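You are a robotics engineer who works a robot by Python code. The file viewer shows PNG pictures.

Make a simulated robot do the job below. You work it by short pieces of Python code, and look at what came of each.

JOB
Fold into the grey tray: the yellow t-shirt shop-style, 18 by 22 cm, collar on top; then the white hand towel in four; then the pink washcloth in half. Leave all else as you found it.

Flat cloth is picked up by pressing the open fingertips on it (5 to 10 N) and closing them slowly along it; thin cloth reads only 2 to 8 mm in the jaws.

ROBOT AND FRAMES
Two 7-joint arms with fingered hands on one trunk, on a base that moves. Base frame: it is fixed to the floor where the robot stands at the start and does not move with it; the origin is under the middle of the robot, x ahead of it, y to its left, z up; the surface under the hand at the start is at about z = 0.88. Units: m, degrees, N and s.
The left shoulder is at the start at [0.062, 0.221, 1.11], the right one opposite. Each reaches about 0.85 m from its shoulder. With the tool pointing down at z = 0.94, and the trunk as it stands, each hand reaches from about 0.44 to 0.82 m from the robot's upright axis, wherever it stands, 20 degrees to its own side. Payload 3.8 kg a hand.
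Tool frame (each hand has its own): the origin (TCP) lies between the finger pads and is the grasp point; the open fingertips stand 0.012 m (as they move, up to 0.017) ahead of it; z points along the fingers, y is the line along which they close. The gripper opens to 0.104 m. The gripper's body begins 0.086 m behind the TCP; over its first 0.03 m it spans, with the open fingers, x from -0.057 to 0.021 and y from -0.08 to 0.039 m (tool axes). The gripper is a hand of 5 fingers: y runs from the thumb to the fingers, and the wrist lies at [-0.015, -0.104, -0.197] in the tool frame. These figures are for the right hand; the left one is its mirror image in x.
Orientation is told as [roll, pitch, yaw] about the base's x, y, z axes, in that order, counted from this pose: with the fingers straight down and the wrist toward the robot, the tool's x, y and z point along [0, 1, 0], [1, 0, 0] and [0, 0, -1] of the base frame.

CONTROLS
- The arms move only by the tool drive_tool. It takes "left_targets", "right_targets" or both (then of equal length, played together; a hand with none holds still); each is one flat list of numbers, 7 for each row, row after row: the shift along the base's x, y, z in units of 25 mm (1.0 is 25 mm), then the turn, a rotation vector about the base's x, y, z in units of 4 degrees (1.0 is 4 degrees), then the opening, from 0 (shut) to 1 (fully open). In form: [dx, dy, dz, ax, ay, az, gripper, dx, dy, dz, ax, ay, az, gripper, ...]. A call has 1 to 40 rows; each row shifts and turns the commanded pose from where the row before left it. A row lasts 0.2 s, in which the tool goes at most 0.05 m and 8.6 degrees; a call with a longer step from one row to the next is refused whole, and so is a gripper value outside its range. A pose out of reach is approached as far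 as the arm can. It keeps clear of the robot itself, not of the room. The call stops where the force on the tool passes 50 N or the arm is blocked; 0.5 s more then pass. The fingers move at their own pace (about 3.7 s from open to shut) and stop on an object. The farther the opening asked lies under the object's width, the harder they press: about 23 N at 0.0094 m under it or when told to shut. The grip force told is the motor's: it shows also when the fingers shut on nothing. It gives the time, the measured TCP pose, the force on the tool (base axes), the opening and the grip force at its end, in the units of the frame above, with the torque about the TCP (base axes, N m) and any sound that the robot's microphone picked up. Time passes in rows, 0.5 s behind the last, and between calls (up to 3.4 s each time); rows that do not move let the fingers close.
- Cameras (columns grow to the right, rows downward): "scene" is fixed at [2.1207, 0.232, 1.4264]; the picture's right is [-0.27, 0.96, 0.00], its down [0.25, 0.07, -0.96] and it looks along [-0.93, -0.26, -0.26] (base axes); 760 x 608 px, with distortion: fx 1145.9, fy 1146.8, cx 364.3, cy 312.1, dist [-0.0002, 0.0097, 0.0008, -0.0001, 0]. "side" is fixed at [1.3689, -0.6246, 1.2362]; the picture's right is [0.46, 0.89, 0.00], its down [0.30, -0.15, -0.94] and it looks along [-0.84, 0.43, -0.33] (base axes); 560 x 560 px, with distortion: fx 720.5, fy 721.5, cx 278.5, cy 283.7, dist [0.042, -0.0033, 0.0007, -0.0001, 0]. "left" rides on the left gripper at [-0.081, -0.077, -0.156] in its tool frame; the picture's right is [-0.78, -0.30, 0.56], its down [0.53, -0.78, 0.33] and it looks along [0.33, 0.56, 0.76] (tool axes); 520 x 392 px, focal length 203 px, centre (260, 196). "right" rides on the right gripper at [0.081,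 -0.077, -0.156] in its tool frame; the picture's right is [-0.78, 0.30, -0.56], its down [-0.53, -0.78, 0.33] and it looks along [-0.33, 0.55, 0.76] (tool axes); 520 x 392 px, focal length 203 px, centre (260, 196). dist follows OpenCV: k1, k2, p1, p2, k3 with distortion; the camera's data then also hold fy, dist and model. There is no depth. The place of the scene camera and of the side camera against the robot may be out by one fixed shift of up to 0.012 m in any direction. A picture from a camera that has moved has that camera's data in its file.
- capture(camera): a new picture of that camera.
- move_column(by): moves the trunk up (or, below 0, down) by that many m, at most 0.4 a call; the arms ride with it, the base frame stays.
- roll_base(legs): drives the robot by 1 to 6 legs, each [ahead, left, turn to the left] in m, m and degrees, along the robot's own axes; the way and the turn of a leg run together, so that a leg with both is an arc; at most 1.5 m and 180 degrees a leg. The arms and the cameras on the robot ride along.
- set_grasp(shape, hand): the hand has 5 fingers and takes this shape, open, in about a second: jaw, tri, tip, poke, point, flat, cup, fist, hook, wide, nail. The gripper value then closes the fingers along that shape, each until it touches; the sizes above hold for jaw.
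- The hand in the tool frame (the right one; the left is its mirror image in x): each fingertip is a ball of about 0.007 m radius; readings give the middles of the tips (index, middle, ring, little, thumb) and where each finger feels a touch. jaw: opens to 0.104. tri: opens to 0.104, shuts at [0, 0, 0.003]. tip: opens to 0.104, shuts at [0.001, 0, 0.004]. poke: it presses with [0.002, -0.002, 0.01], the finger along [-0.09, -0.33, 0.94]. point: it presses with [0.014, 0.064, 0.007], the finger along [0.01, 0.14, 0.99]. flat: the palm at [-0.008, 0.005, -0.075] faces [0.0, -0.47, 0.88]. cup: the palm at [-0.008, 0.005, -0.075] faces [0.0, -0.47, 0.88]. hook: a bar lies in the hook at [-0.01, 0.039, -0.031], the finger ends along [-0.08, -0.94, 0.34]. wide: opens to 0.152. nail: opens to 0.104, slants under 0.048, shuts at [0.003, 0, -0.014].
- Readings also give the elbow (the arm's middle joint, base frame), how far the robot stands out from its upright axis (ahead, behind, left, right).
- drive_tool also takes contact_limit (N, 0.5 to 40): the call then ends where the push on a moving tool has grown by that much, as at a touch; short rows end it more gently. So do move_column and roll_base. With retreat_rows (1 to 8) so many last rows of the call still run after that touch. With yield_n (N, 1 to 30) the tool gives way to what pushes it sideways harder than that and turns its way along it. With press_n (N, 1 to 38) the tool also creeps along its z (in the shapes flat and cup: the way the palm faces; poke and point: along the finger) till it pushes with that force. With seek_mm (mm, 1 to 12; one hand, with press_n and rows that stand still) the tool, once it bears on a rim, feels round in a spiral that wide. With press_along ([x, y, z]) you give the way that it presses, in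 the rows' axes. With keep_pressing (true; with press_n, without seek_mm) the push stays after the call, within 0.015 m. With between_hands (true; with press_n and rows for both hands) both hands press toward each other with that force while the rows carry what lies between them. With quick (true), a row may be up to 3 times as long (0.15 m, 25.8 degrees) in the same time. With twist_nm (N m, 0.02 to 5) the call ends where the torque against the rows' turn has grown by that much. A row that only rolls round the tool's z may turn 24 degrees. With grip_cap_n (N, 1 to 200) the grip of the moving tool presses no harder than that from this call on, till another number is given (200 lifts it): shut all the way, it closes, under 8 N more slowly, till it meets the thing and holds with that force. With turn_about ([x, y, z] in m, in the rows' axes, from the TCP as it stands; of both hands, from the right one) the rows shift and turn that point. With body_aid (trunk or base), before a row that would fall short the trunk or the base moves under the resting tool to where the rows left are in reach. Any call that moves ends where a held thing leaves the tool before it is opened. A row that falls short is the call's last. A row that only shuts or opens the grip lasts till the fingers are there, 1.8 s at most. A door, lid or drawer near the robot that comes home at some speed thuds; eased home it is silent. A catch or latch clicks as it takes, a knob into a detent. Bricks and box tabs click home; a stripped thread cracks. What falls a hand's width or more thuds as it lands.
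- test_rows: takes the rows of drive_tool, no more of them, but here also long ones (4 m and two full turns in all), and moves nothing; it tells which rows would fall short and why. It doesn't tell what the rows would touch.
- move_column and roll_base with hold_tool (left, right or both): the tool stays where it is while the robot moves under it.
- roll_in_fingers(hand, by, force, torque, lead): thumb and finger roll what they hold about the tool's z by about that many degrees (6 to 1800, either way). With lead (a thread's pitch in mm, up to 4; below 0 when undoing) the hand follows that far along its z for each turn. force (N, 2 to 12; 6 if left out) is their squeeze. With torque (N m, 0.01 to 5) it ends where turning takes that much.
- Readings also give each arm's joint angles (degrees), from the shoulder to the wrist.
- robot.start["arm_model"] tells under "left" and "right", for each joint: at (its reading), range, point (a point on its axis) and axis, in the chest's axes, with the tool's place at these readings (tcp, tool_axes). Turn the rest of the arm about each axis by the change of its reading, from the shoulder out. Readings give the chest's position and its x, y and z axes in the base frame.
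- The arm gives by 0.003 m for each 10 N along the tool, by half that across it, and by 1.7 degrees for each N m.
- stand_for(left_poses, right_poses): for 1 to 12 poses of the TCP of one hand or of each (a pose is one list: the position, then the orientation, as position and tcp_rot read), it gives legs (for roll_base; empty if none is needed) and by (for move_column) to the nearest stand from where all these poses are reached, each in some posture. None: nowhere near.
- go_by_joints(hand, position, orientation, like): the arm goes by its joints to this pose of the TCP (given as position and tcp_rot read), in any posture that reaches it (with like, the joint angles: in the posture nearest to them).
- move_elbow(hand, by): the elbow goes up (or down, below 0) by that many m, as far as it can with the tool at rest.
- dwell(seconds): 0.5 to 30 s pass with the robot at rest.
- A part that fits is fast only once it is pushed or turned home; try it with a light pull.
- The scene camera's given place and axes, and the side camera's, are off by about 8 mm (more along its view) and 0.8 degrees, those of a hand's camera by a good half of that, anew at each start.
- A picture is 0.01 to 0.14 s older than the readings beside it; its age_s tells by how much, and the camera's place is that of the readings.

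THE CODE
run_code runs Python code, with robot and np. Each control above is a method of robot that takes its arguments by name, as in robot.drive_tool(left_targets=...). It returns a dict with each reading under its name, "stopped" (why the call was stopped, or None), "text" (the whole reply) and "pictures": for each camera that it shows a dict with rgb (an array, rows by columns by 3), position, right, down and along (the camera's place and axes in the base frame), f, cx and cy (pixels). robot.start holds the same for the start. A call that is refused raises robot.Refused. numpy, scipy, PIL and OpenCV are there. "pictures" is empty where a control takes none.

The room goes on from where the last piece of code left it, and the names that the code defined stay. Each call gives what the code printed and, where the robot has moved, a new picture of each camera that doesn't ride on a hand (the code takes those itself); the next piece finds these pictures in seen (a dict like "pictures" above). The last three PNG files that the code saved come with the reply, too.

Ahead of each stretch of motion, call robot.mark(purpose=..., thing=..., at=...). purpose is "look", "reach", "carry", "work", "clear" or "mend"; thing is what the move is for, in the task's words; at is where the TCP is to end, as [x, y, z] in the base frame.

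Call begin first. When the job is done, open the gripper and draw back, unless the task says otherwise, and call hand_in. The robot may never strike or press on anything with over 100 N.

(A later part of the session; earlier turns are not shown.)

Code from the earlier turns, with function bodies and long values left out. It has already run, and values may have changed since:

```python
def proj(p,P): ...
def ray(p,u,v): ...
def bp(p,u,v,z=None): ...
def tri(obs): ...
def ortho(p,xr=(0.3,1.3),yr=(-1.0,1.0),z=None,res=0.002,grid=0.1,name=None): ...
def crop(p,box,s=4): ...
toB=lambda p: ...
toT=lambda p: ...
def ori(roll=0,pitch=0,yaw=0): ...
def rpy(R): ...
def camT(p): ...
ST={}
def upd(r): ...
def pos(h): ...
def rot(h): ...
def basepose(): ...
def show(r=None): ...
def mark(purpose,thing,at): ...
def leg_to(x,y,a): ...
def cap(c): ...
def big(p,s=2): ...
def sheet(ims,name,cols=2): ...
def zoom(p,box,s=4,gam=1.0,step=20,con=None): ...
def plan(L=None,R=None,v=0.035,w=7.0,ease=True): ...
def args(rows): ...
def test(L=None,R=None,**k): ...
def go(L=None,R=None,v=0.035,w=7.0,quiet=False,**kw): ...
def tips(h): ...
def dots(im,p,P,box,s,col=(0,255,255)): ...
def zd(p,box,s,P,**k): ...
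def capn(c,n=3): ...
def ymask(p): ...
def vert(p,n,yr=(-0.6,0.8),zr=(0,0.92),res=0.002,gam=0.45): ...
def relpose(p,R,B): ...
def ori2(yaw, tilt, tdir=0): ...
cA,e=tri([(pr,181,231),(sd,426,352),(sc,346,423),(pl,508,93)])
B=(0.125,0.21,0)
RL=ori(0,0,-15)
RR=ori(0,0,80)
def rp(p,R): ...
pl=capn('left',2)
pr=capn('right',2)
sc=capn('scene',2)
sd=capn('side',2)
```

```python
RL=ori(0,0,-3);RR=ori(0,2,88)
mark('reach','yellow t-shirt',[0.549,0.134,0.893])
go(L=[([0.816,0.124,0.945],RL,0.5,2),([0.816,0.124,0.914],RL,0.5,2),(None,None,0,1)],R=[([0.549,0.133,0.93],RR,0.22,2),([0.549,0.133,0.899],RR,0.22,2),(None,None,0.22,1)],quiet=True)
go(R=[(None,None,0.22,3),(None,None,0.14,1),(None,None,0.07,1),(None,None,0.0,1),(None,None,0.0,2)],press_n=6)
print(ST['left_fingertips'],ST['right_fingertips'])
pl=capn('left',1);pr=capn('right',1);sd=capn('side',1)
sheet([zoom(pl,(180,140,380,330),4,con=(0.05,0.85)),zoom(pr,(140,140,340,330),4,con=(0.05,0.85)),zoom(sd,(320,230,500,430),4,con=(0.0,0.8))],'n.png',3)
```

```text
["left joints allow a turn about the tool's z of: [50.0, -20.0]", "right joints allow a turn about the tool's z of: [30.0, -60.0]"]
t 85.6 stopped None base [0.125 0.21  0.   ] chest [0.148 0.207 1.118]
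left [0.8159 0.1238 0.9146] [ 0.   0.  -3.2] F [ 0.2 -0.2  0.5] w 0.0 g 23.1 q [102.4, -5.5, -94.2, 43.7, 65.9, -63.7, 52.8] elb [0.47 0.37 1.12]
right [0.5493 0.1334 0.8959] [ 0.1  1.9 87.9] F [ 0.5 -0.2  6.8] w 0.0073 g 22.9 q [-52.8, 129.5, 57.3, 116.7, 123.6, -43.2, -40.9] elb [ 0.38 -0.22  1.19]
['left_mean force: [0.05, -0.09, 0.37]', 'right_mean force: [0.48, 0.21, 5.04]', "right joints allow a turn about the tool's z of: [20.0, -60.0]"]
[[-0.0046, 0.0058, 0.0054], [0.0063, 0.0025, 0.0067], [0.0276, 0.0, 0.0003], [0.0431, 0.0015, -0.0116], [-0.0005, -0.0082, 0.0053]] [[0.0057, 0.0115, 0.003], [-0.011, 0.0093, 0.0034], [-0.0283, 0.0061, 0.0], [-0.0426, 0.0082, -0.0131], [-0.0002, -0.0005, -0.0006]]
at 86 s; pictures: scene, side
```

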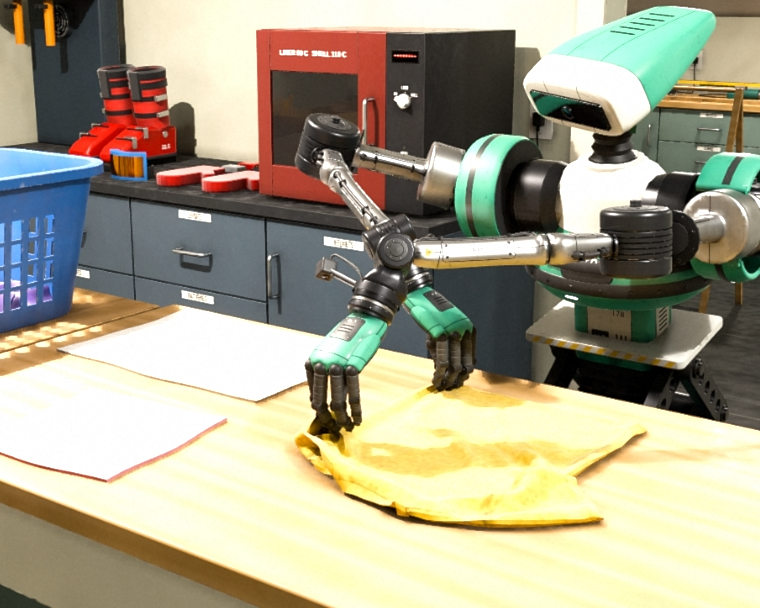

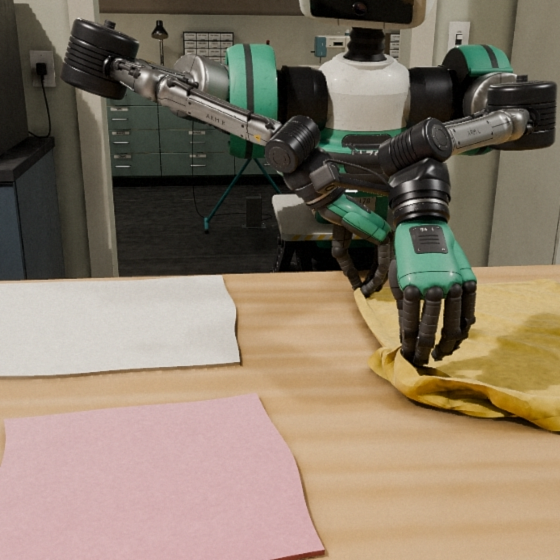

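View /workdir/runs/start0/n.png

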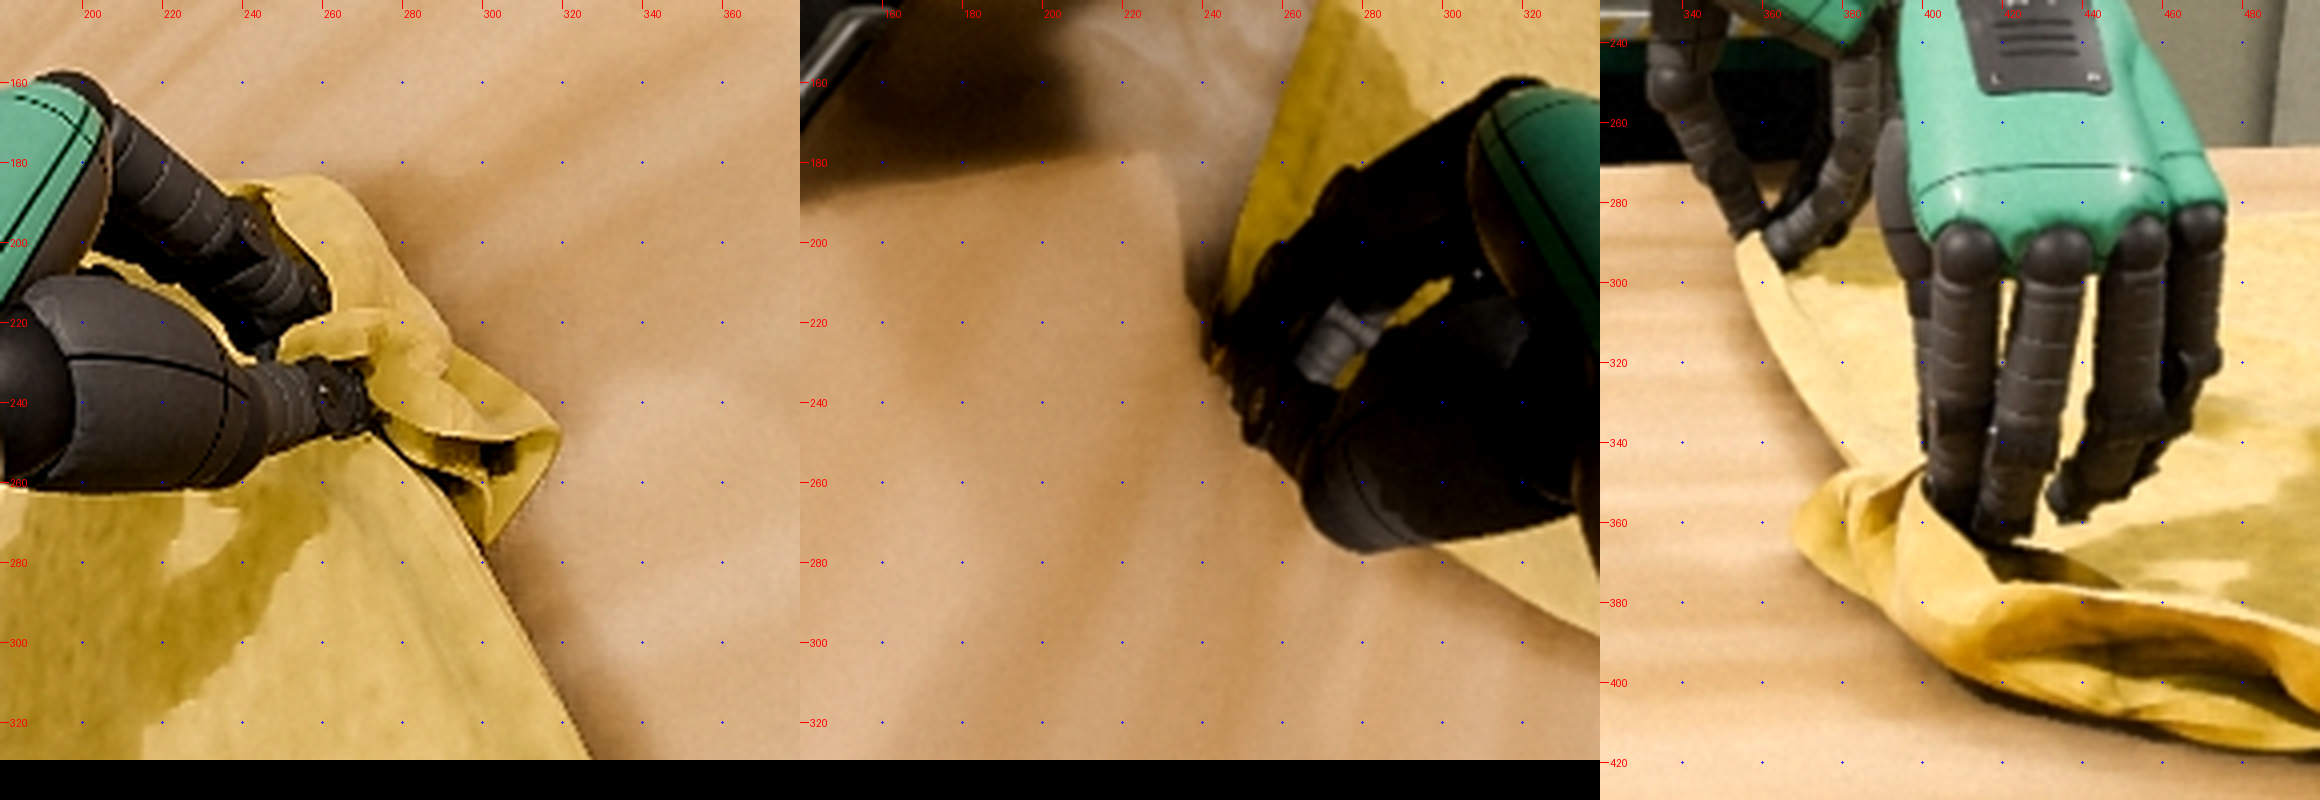

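```python
mark('work','yellow t-shirt',[0.816,0.285,0.91])
go(L=[([0.816,0.13,0.96],None,0,2),([0.816,0.175,0.995],None,0,2)],R=[([0.549,0.138,0.92],None,0,2),([0.549,0.165,0.942],ori(0,0,88),0,2)])
pl=capn('left',1);pr=capn('right',1);sd=capn('side',1);sc=capn('scene',1)
sheet([zoom(pl,(180,120,420,350),3.5,con=(0.05,0.85)),zoom(pr,(140,120,380,350),3.5,gam=0.7),zoom(sd,(320,220,560,440),3.5,con=(0.0,0.8)),zoom(sc,(270,320,570,540),3.2,gam=2)],'p.png',2)
```

```text
t 87.2 stopped None base [0.125 0.21  0.   ] chest [0.148 0.207 1.119]
left [0.8167 0.1746 0.9945] [ 0.   0.  -3.3] F [-0.4 -0.   0.4] w 0.0 g 22.8 q [109.4, 4.4, -90.6, 53.3, 69.8, -69.9, 49.3] elb [0.48 0.42 1.16]
right [0.5483 0.1642 0.939 ] [ 0.3  0.  88. ] F [-0.1  0.1 -0.2] w 0.0053 g 23.2 q [-50.1, 132.8, 61.4, 115.8, 127.8, -44.6, -37.6] elb [ 0.38 -0.21  1.21]
["left joints allow a turn about the tool's z of: [60.0, -40.0]", "right joints allow a turn about the tool's z of: [30.0, -50.0]"]
at 88 s; pictures: scene, side, p.png
```

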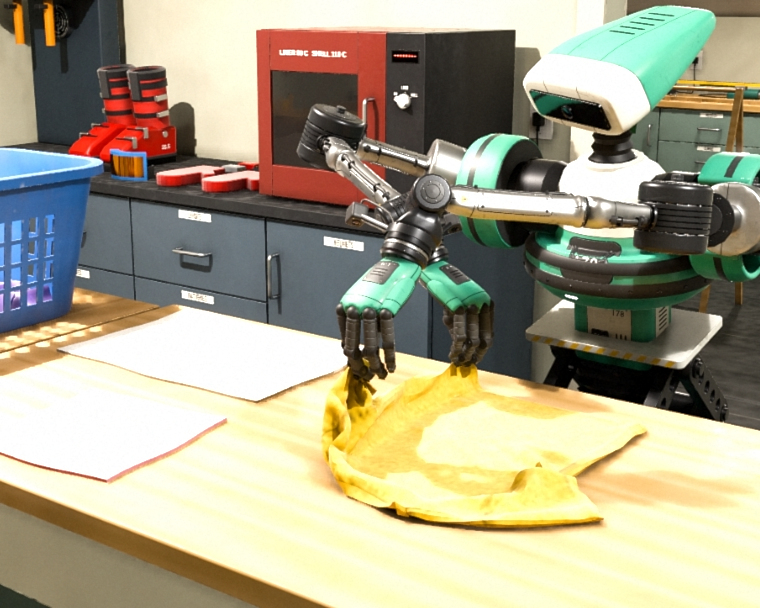

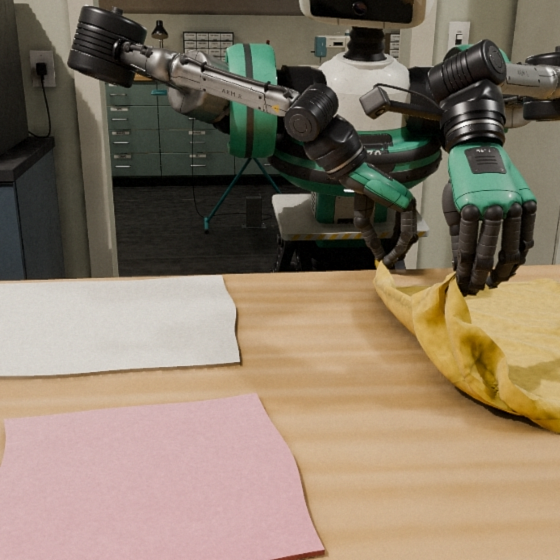

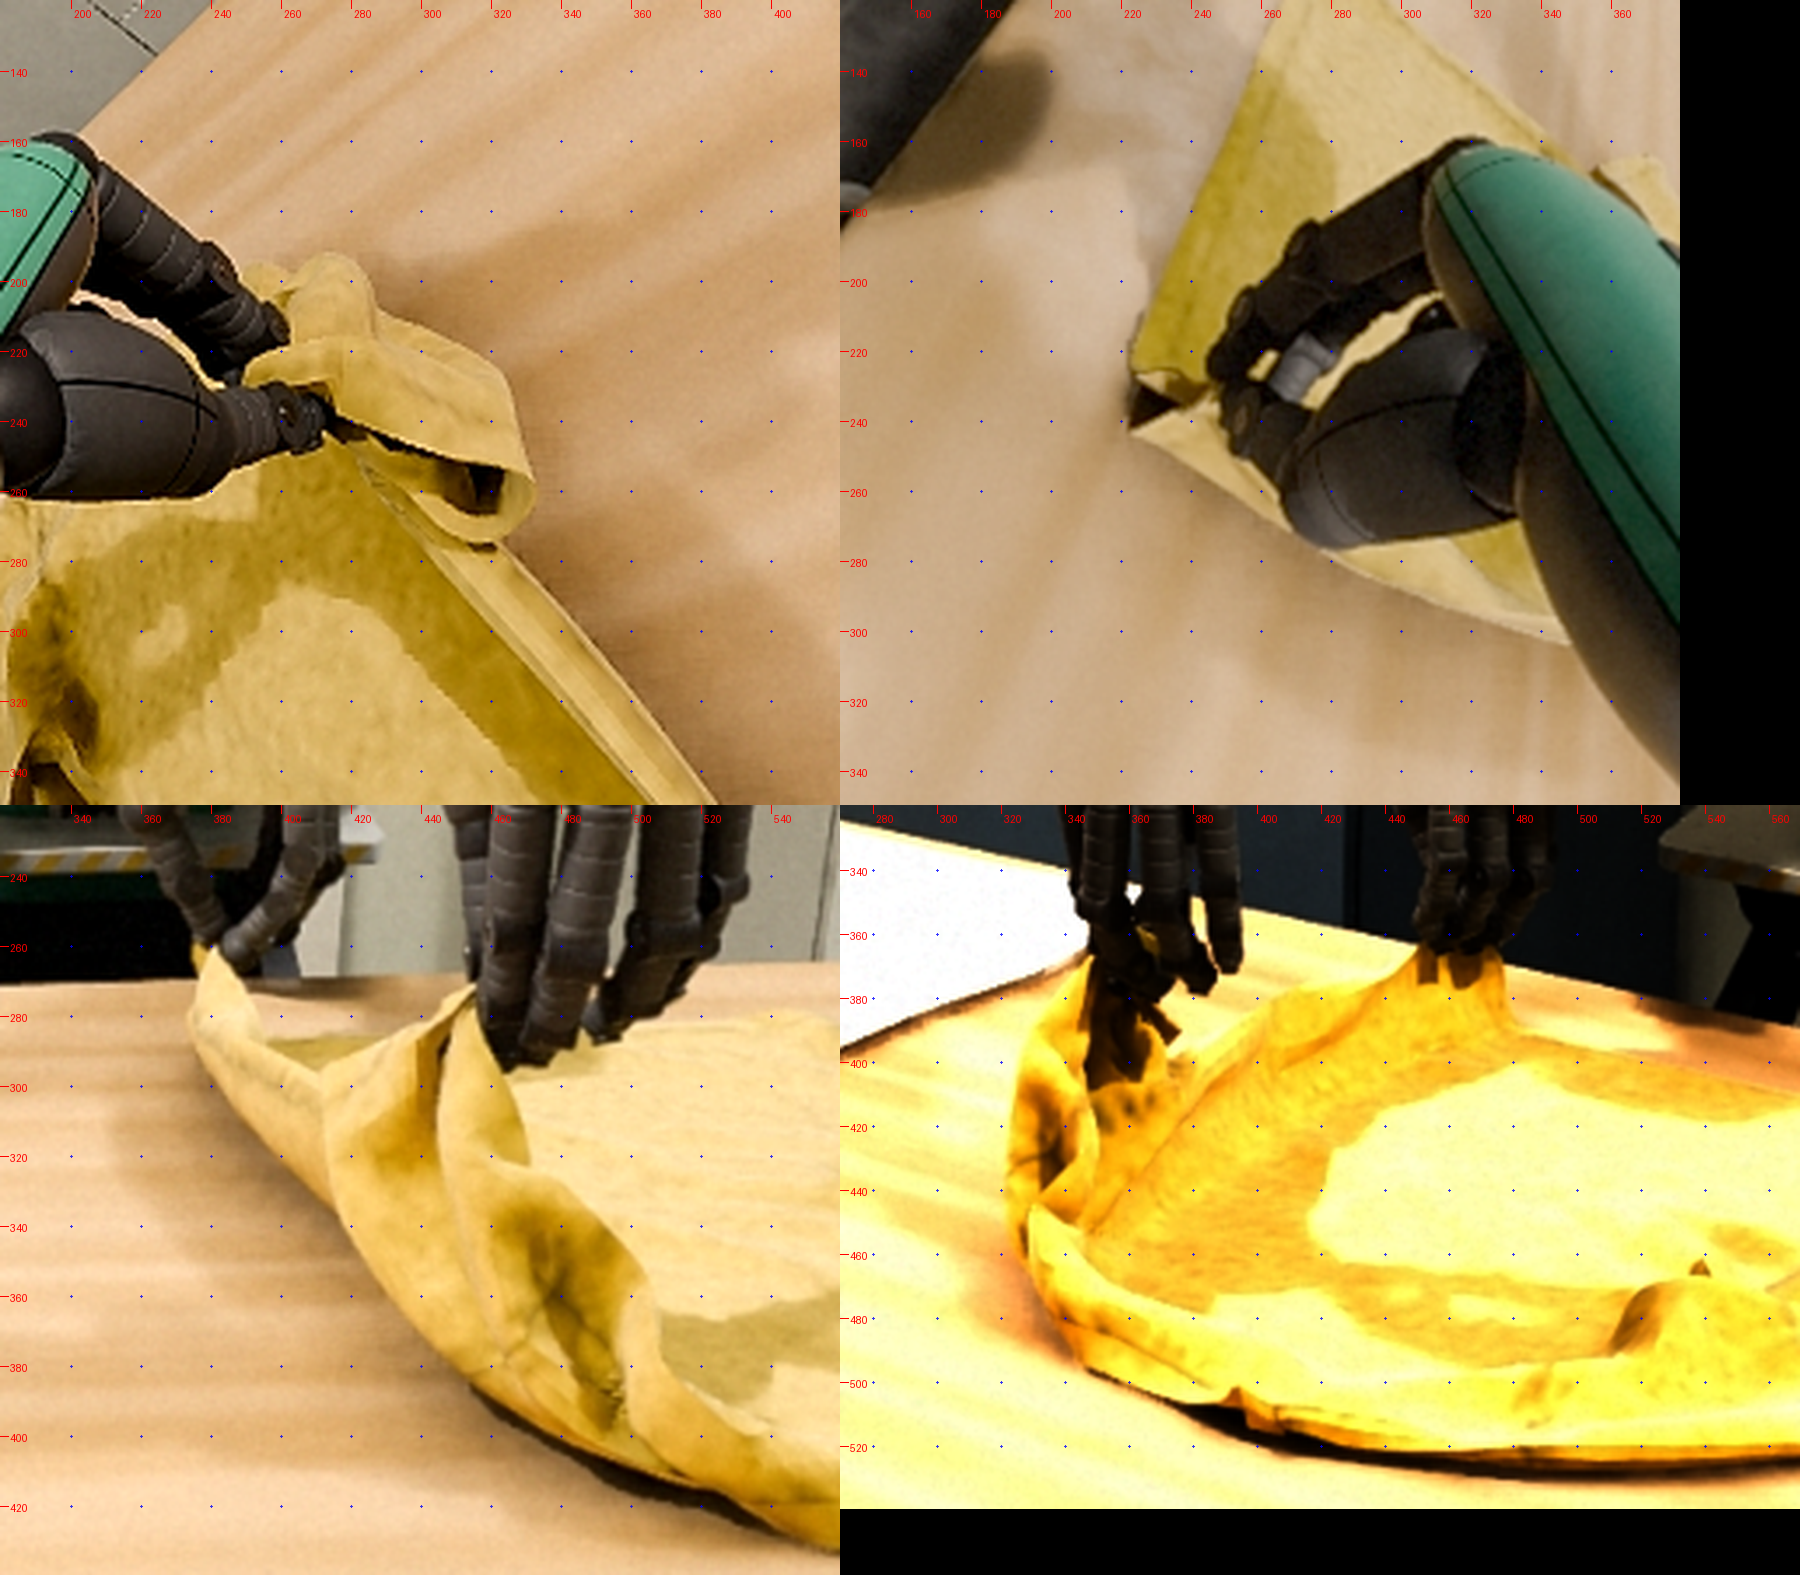

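```python
Lw=[([0.816,0.225,0.985],None,0,2),([0.816,0.265,0.95],None,0,2),([0.816,0.282,0.918],None,0,2)]
Rw=[([0.549,0.195,0.94],ori(0,3,88),0,2),([0.549,0.215,0.928],ori(0,6,88),0,2),([0.549,0.224,0.912],ori(0,8,88),0,2)]
test(L=Lw,R=Rw)
go(L=Lw,R=Rw)
pl=capn('left',1);pr=capn('right',1);sd=capn('side',1);sc=capn('scene',1)
sheet([ortho(pl,(0.6,1.0),(0.1,0.5),z=0.895,res=0.0005,grid=0.05),ortho(pr,(0.45,0.85),(0.1,0.5),z=0.895,res=0.0005,grid=0.05),zoom(sd,(340,220,560,440),3.5,con=(0.0,0.8)),zoom(sc,(300,320,600,540),3.2,gam=2)],'q.png',2)
```

```text
6 rows: every row is in reach
left fingertips at the last pose, as now bent (base frame): [[0.866, -0.029, 0.913], [0.868, -0.017, 0.912], [0.874, 0.004, 0.918], [0.882, 0.016, 0.93], [0.855, -0.02, 0.913]]
right fingertips at the last pose, as now bent (base frame): [[0.589, 0.028, 0.907], [0.606, 0.02, 0.908], [0.621, 0.01, 0.912], [0.637, 0.008, 0.924], [0.593, 0.016, 0.913]]
t 89.4 stopped None base [0.125 0.21  0.   ] chest [0.147 0.208 1.12 ]
left [0.8149 0.2825 0.9173] [-0.2  0.1 -3.2] F [ 0.  -0.4  0.4] w 0.0 g 22.8 q [103.0, 24.0, -93.7, 70.7, 65.7, -62.4, 50.5] elb [0.46 0.52 1.12]
right [0.5497 0.2251 0.9118] [-0.2  7.9 88.1] F [ 0.  -0.3  0.2] w 0.0053 g 23.3 q [-61.3, 146.6, 71.8, 109.4, 111.6, -50.0, -20.1] elb [ 0.44 -0.15  1.19]
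["left joints allow a turn about the tool's z of: [70.0, -70.0]", "right joints allow a turn about the tool's z of: [40.0, 0.0]"]
at 90 s; pictures: scene, side, q.png
```

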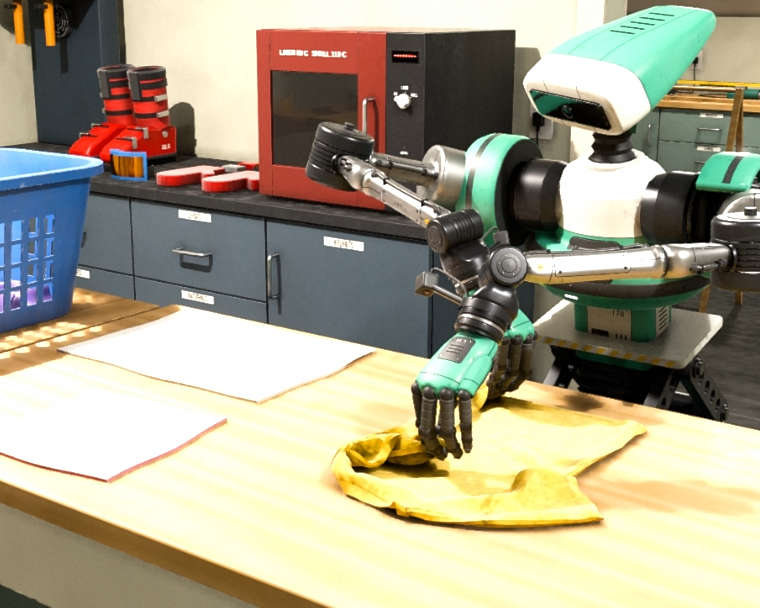

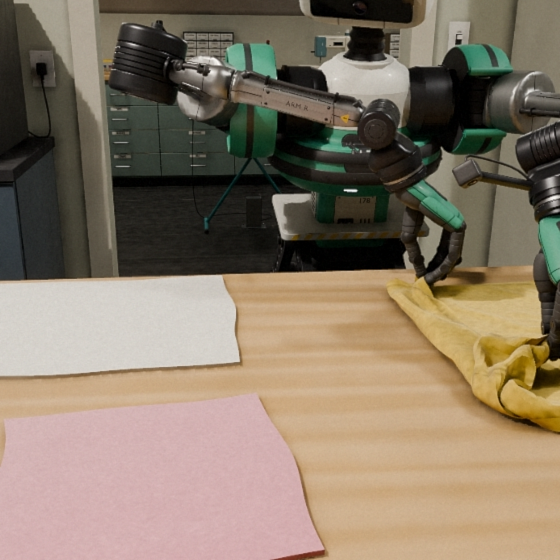

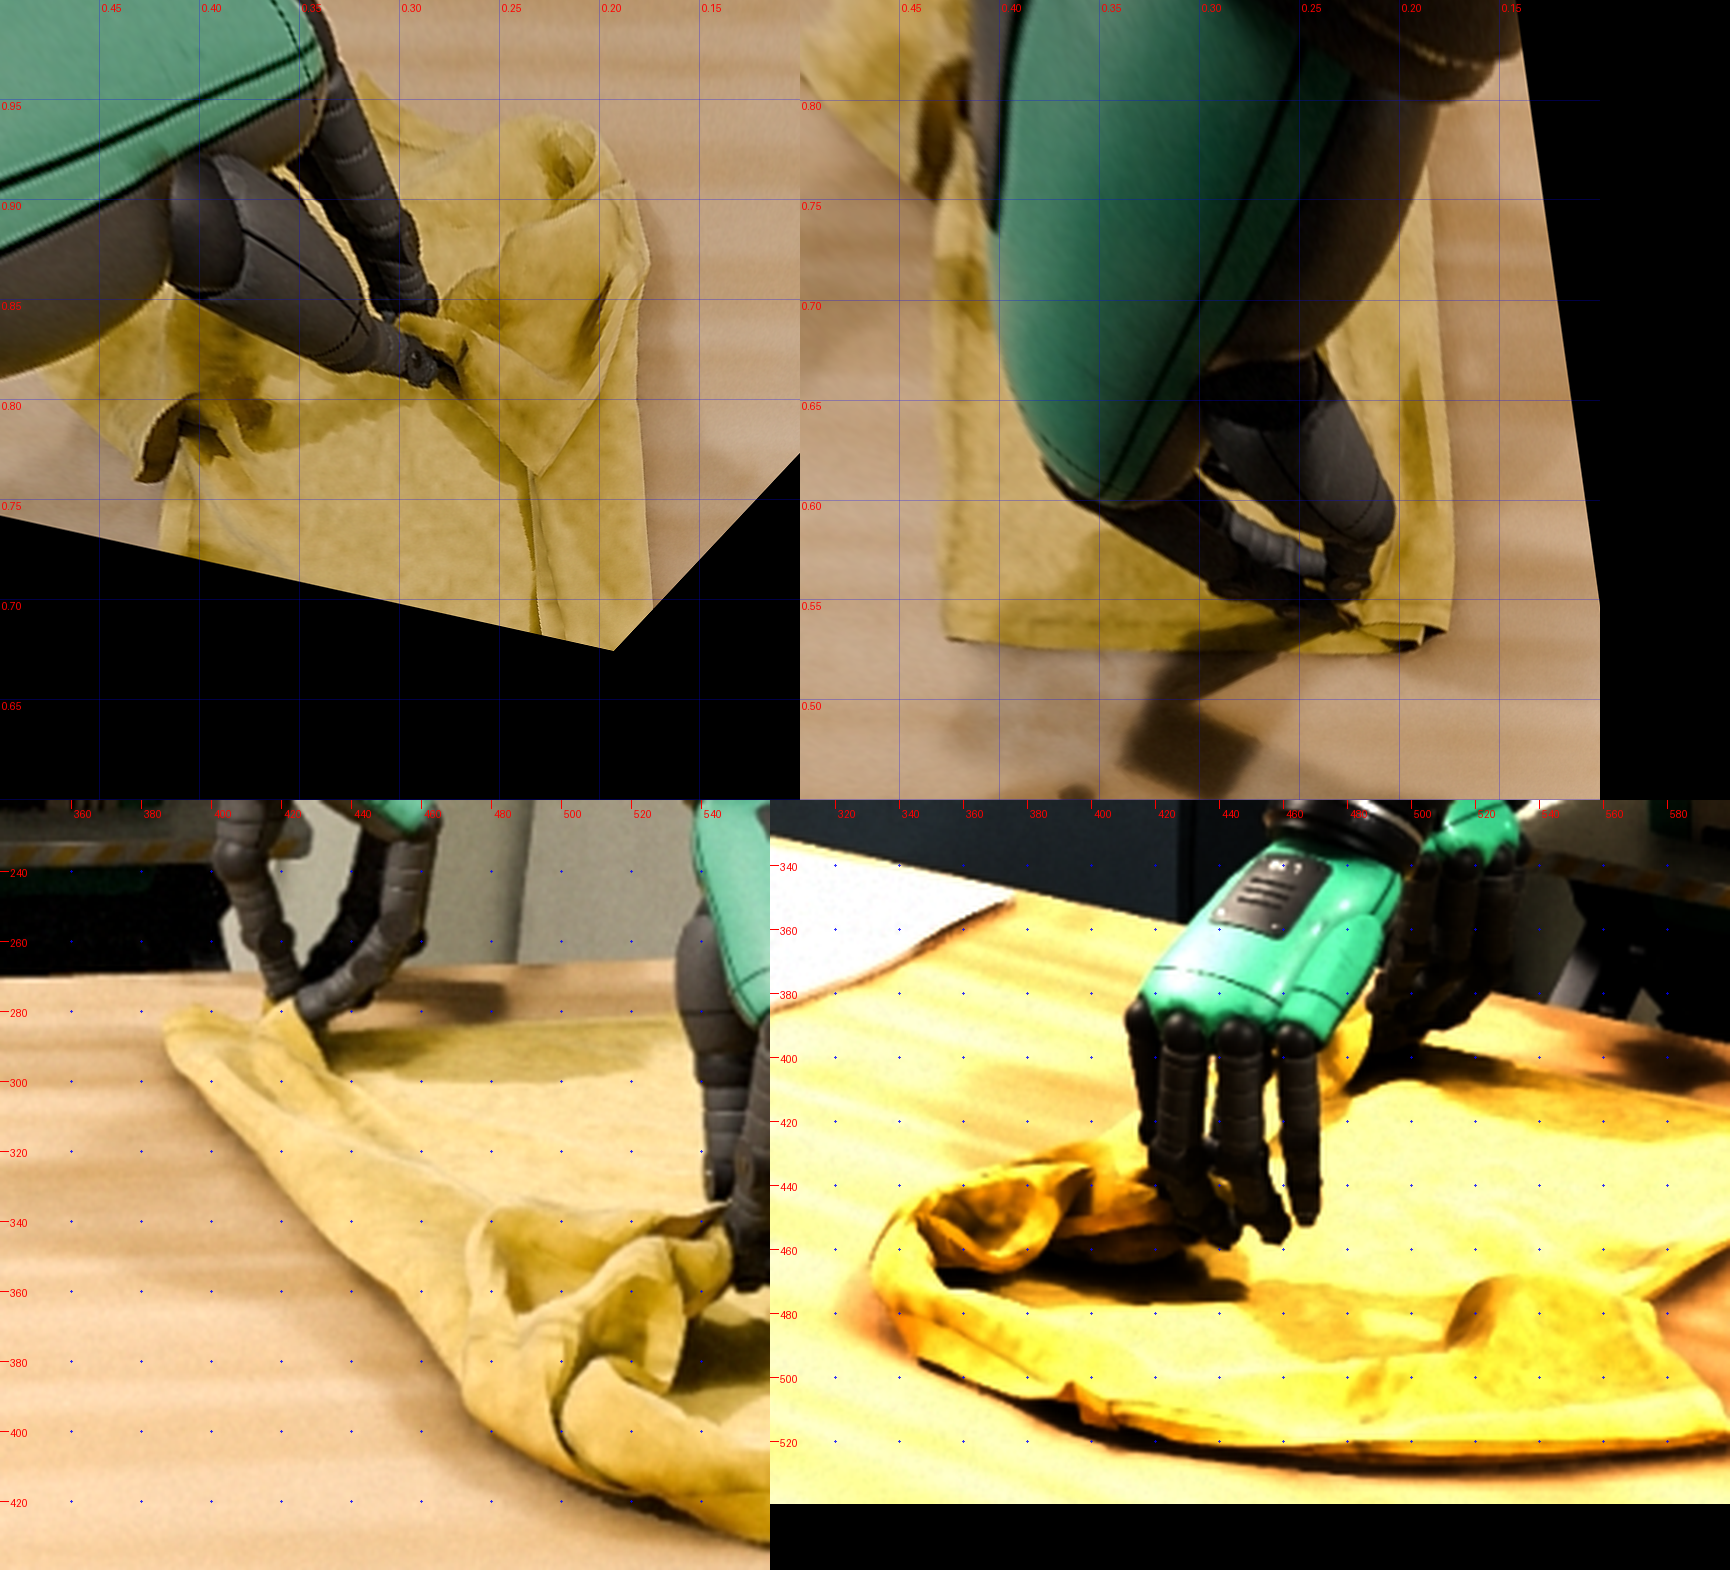

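```python
go(L=[([0.811,0.297,0.907],None,0,2)],R=[([0.549,0.231,0.906],ori(0,2,88),0,2)],quiet=True)
mark('clear','yellow t-shirt',[0.80,0.33,0.99])
go(L=[(None,None,0.3,1),([0.811,0.305,0.94],None,0.34,2),([0.80,0.33,1.0],ori(0,0,-20),0.34,2)],R=[(None,None,0.18,1),([0.549,0.24,0.93],ori(0,-3,88),0.22,2),([0.549,0.24,0.985],ori(0,-3,88),0.22,2)])
pl=capn('left',1);pr=capn('right',1);sd=capn('side',1);sc=capn('scene',1)
sheet([ortho(pl,(0.6,1.0),(0.1,0.55),z=0.895,res=0.0005,grid=0.05),ortho(pr,(0.45,0.85),(0.1,0.55),z=0.895,res=0.0005,grid=0.05),zoom(sd,(340,220,560,440),3.5,con=(0.0,0.8)),zoom(sc,(300,320,660,540),3,gam=2)],'r.png',2)
```

```text
["left joints allow a turn about the tool's z of: [70.0, -70.0]", "right joints allow a turn about the tool's z of: [60.0, -10.0]"]
t 96.5 stopped None base [0.125 0.21  0.   ] chest [0.148 0.207 1.119]
left [0.8    0.3296 1.0002] [  0.   -0.1 -19.8] F [ 0.1 -0.6  0.7] w 0.0357 g 0.1 q [108.1, 34.1, -87.4, 74.6, 80.4, -63.8, 23.3] elb [0.44 0.57 1.15]
right [0.549  0.2401 0.9848] [ 0.1 -2.6 88.3] F [ 0.4 -0.2  0.1] w 0.0206 g 0.0 q [-54.8, 142.4, 73.7, 110.3, 125.2, -46.2, -27.1] elb [ 0.42 -0.17  1.21]
["left joints allow a turn about the tool's z of: [60.0, -100.0]", "right joints allow a turn about the tool's z of: [60.0, -20.0]"]
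at 96 s; pictures: scene, side, r.png
```

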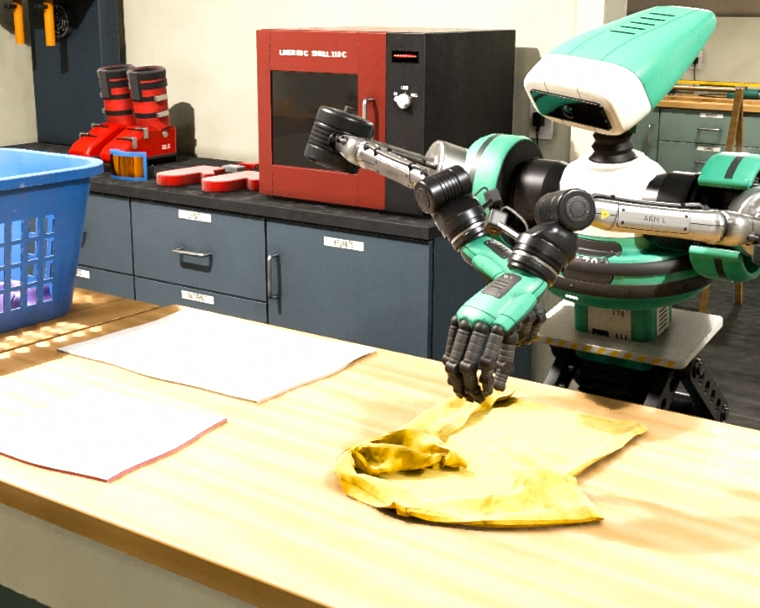

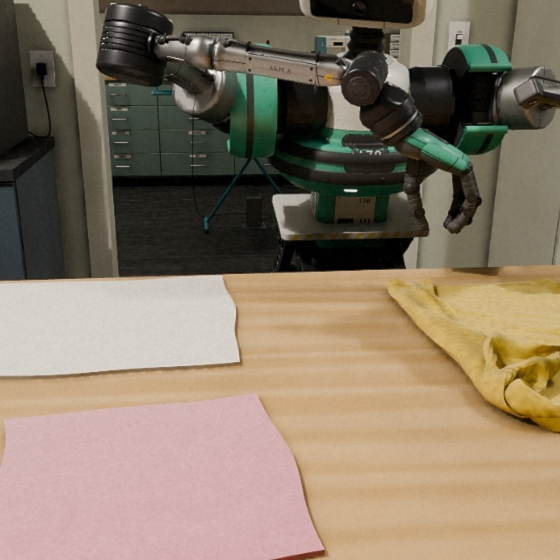

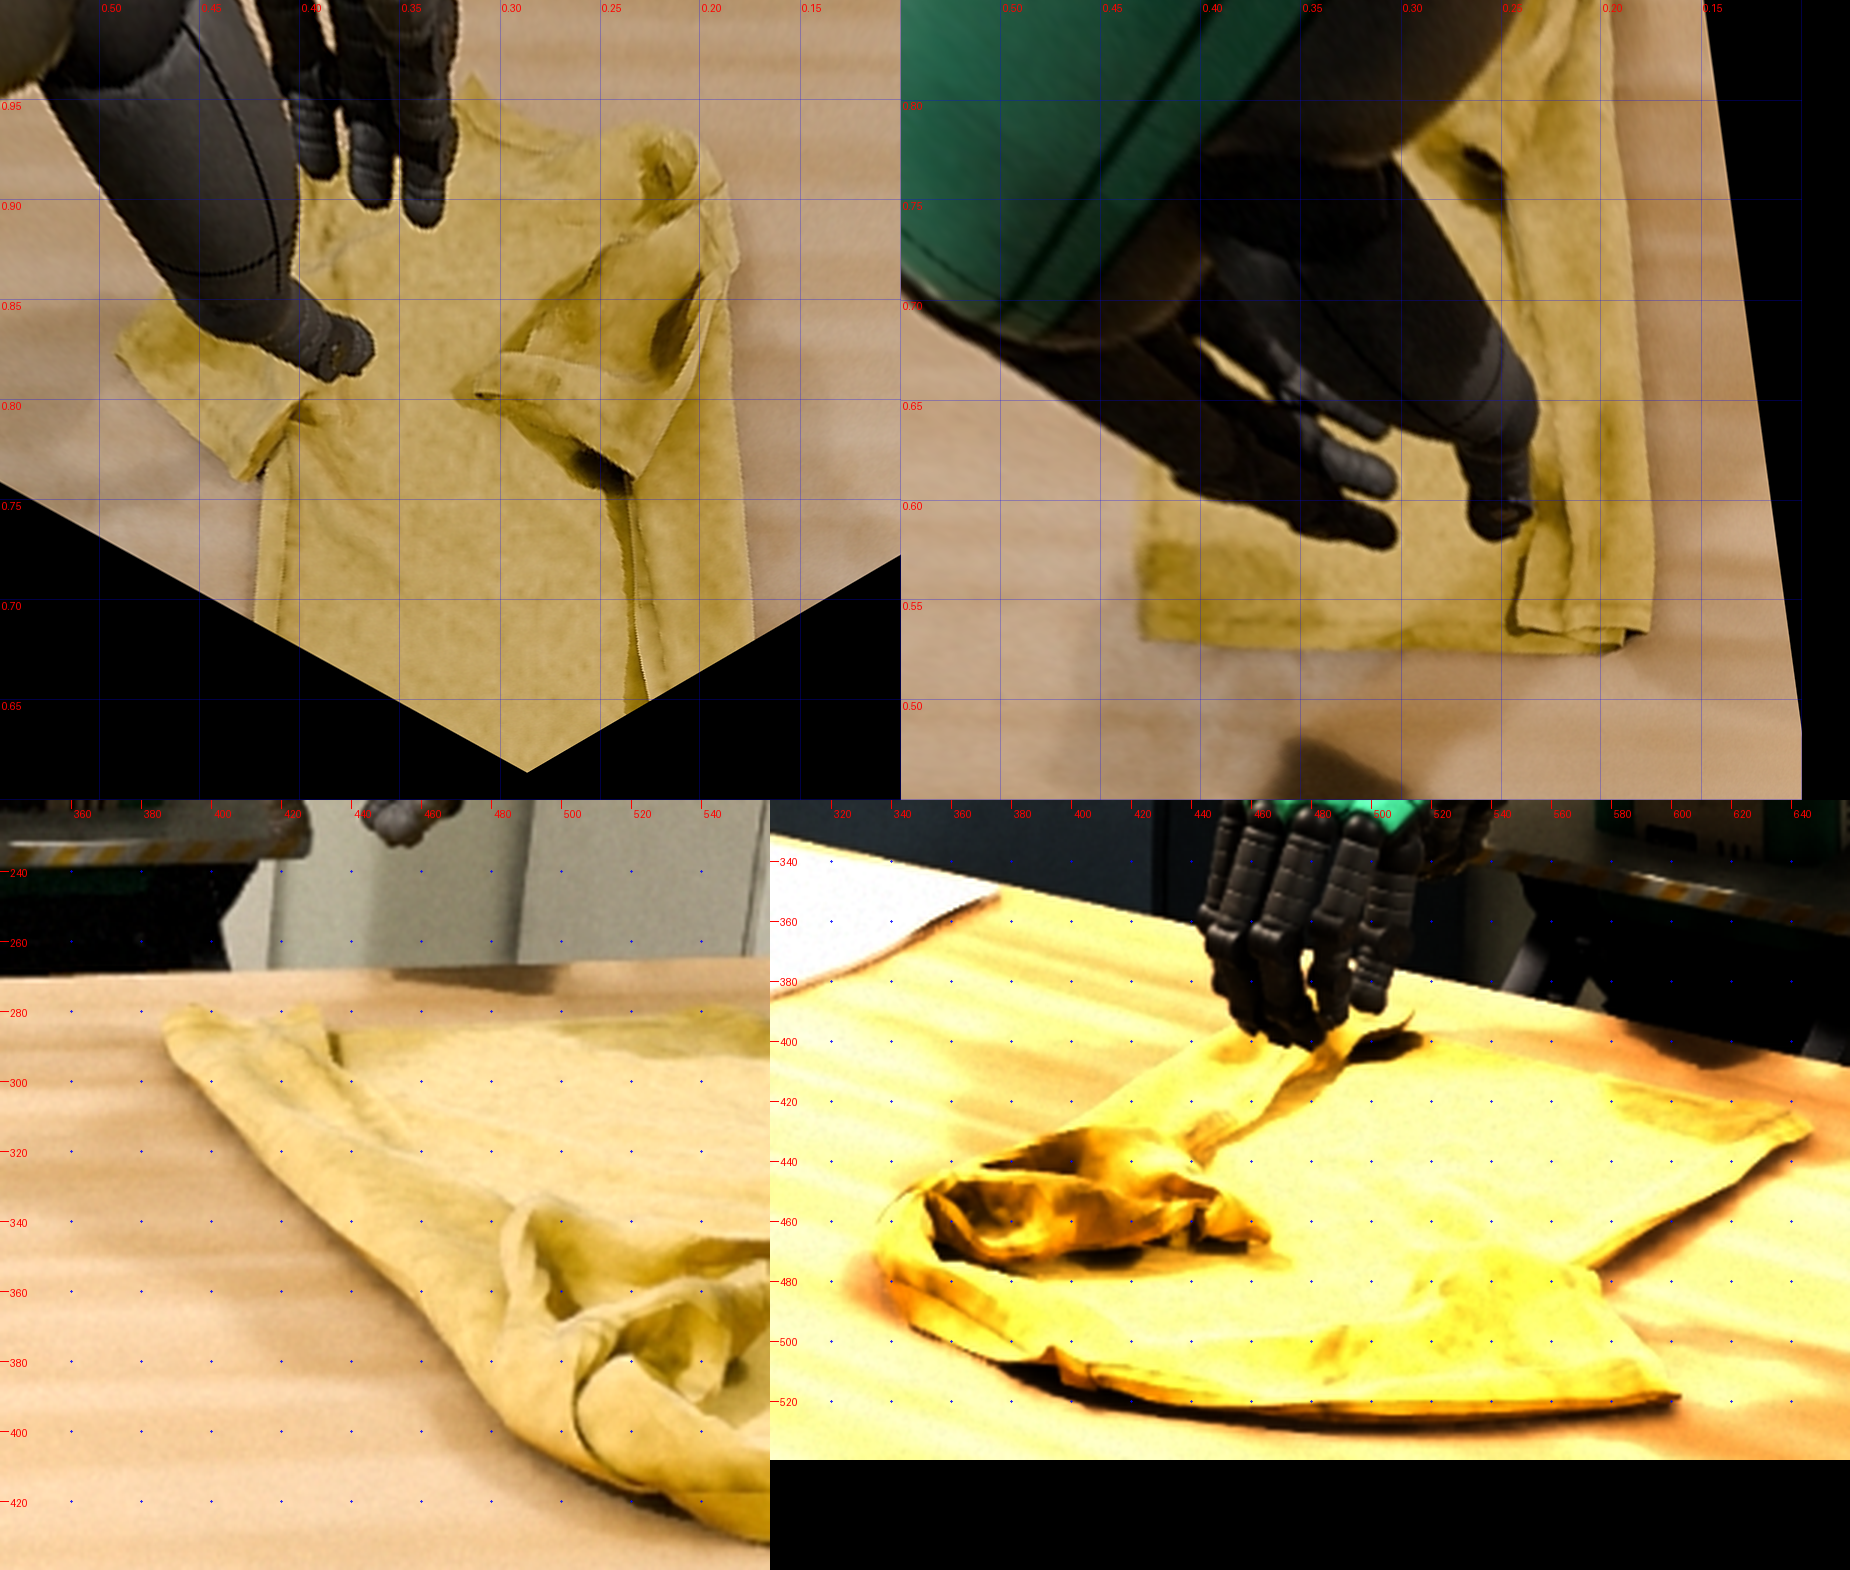

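```python
B=(0.155,0.405,0)
RL=ori(0,0,-55);RR=ori(0,0,88)
test(L=[rp([0.82,0.47,0.98],RL),rp([0.82,0.47,0.895],RL),rp([0.82,0.36,0.99],ori2(-70,12,-10)),rp([0.82,0.235,0.93],ori2(-80,25,-10))],
     R=[rp([0.55,0.42,0.98],RR),rp([0.55,0.42,0.895],RR),rp([0.55,0.35,0.945],RR),rp([0.55,0.275,0.905],ori(0,-15,88))])
mark('reach','yellow t-shirt',[0.82,0.47,0.895])
upd(robot.roll_base(legs=[leg_to(*B)]))
go(L=[([0.815,0.475,0.975],RL,0.3)],R=[([0.55,0.42,0.965],RR,0.24)],v=0.03)
pl=capn('left',2);pr=capn('right',2);sc=capn('scene',2)
sheet([ortho(pl,(0.65,1.0),(0.15,0.55),z=0.89,res=0.0004,grid=0.05),ortho(pr,(0.45,0.80),(0.25,0.55),z=0.89,res=0.0004,grid=0.05),big(pl,1.7),big(pr,1.7)],'s.png',2)
```

```text
18 rows: every row is in reach
left fingertips at the last pose, as now bent (base frame): [[0.745, -0.264, 0.927], [0.76, -0.267, 0.934], [0.774, -0.269, 0.943], [0.783, -0.27, 0.961], [0.76, -0.216, 0.923]]
right fingertips at the last pose, as now bent (base frame): [[0.517, -0.089, 0.906], [0.533, -0.094, 0.906], [0.548, -0.102, 0.91], [0.561, -0.109, 0.922], [0.508, -0.124, 0.897]]
t 100.4 stopped None base [ 0.157  0.401 -0.1  ] chest [0.178 0.401 1.119]
left [0.8151 0.4752 0.9746] [ -0.    0.1 -55. ] F [ 0.3 -0.1  0.5] w 0.0318 g 0.0 q [100.1, 27.7, -78.3, 64.0, 97.3, -65.5, -21.1] elb [0.49 0.73 1.12]
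right [0.5499 0.4199 0.9655] [ 0.1 -0.2 88. ] F [ 0.4 -0.  -0.2] w 0.022 g 0.0 q [-52.2, 139.8, 70.1, 117.7, 121.3, -44.0, -22.2] elb [0.44 0.01 1.21]
["left joints allow a turn about the tool's z of: [30.0, -130.0]", "right joints allow a turn about the tool's z of: [70.0, -30.0]"]
at 100 s; pictures: scene, side, s.png
```

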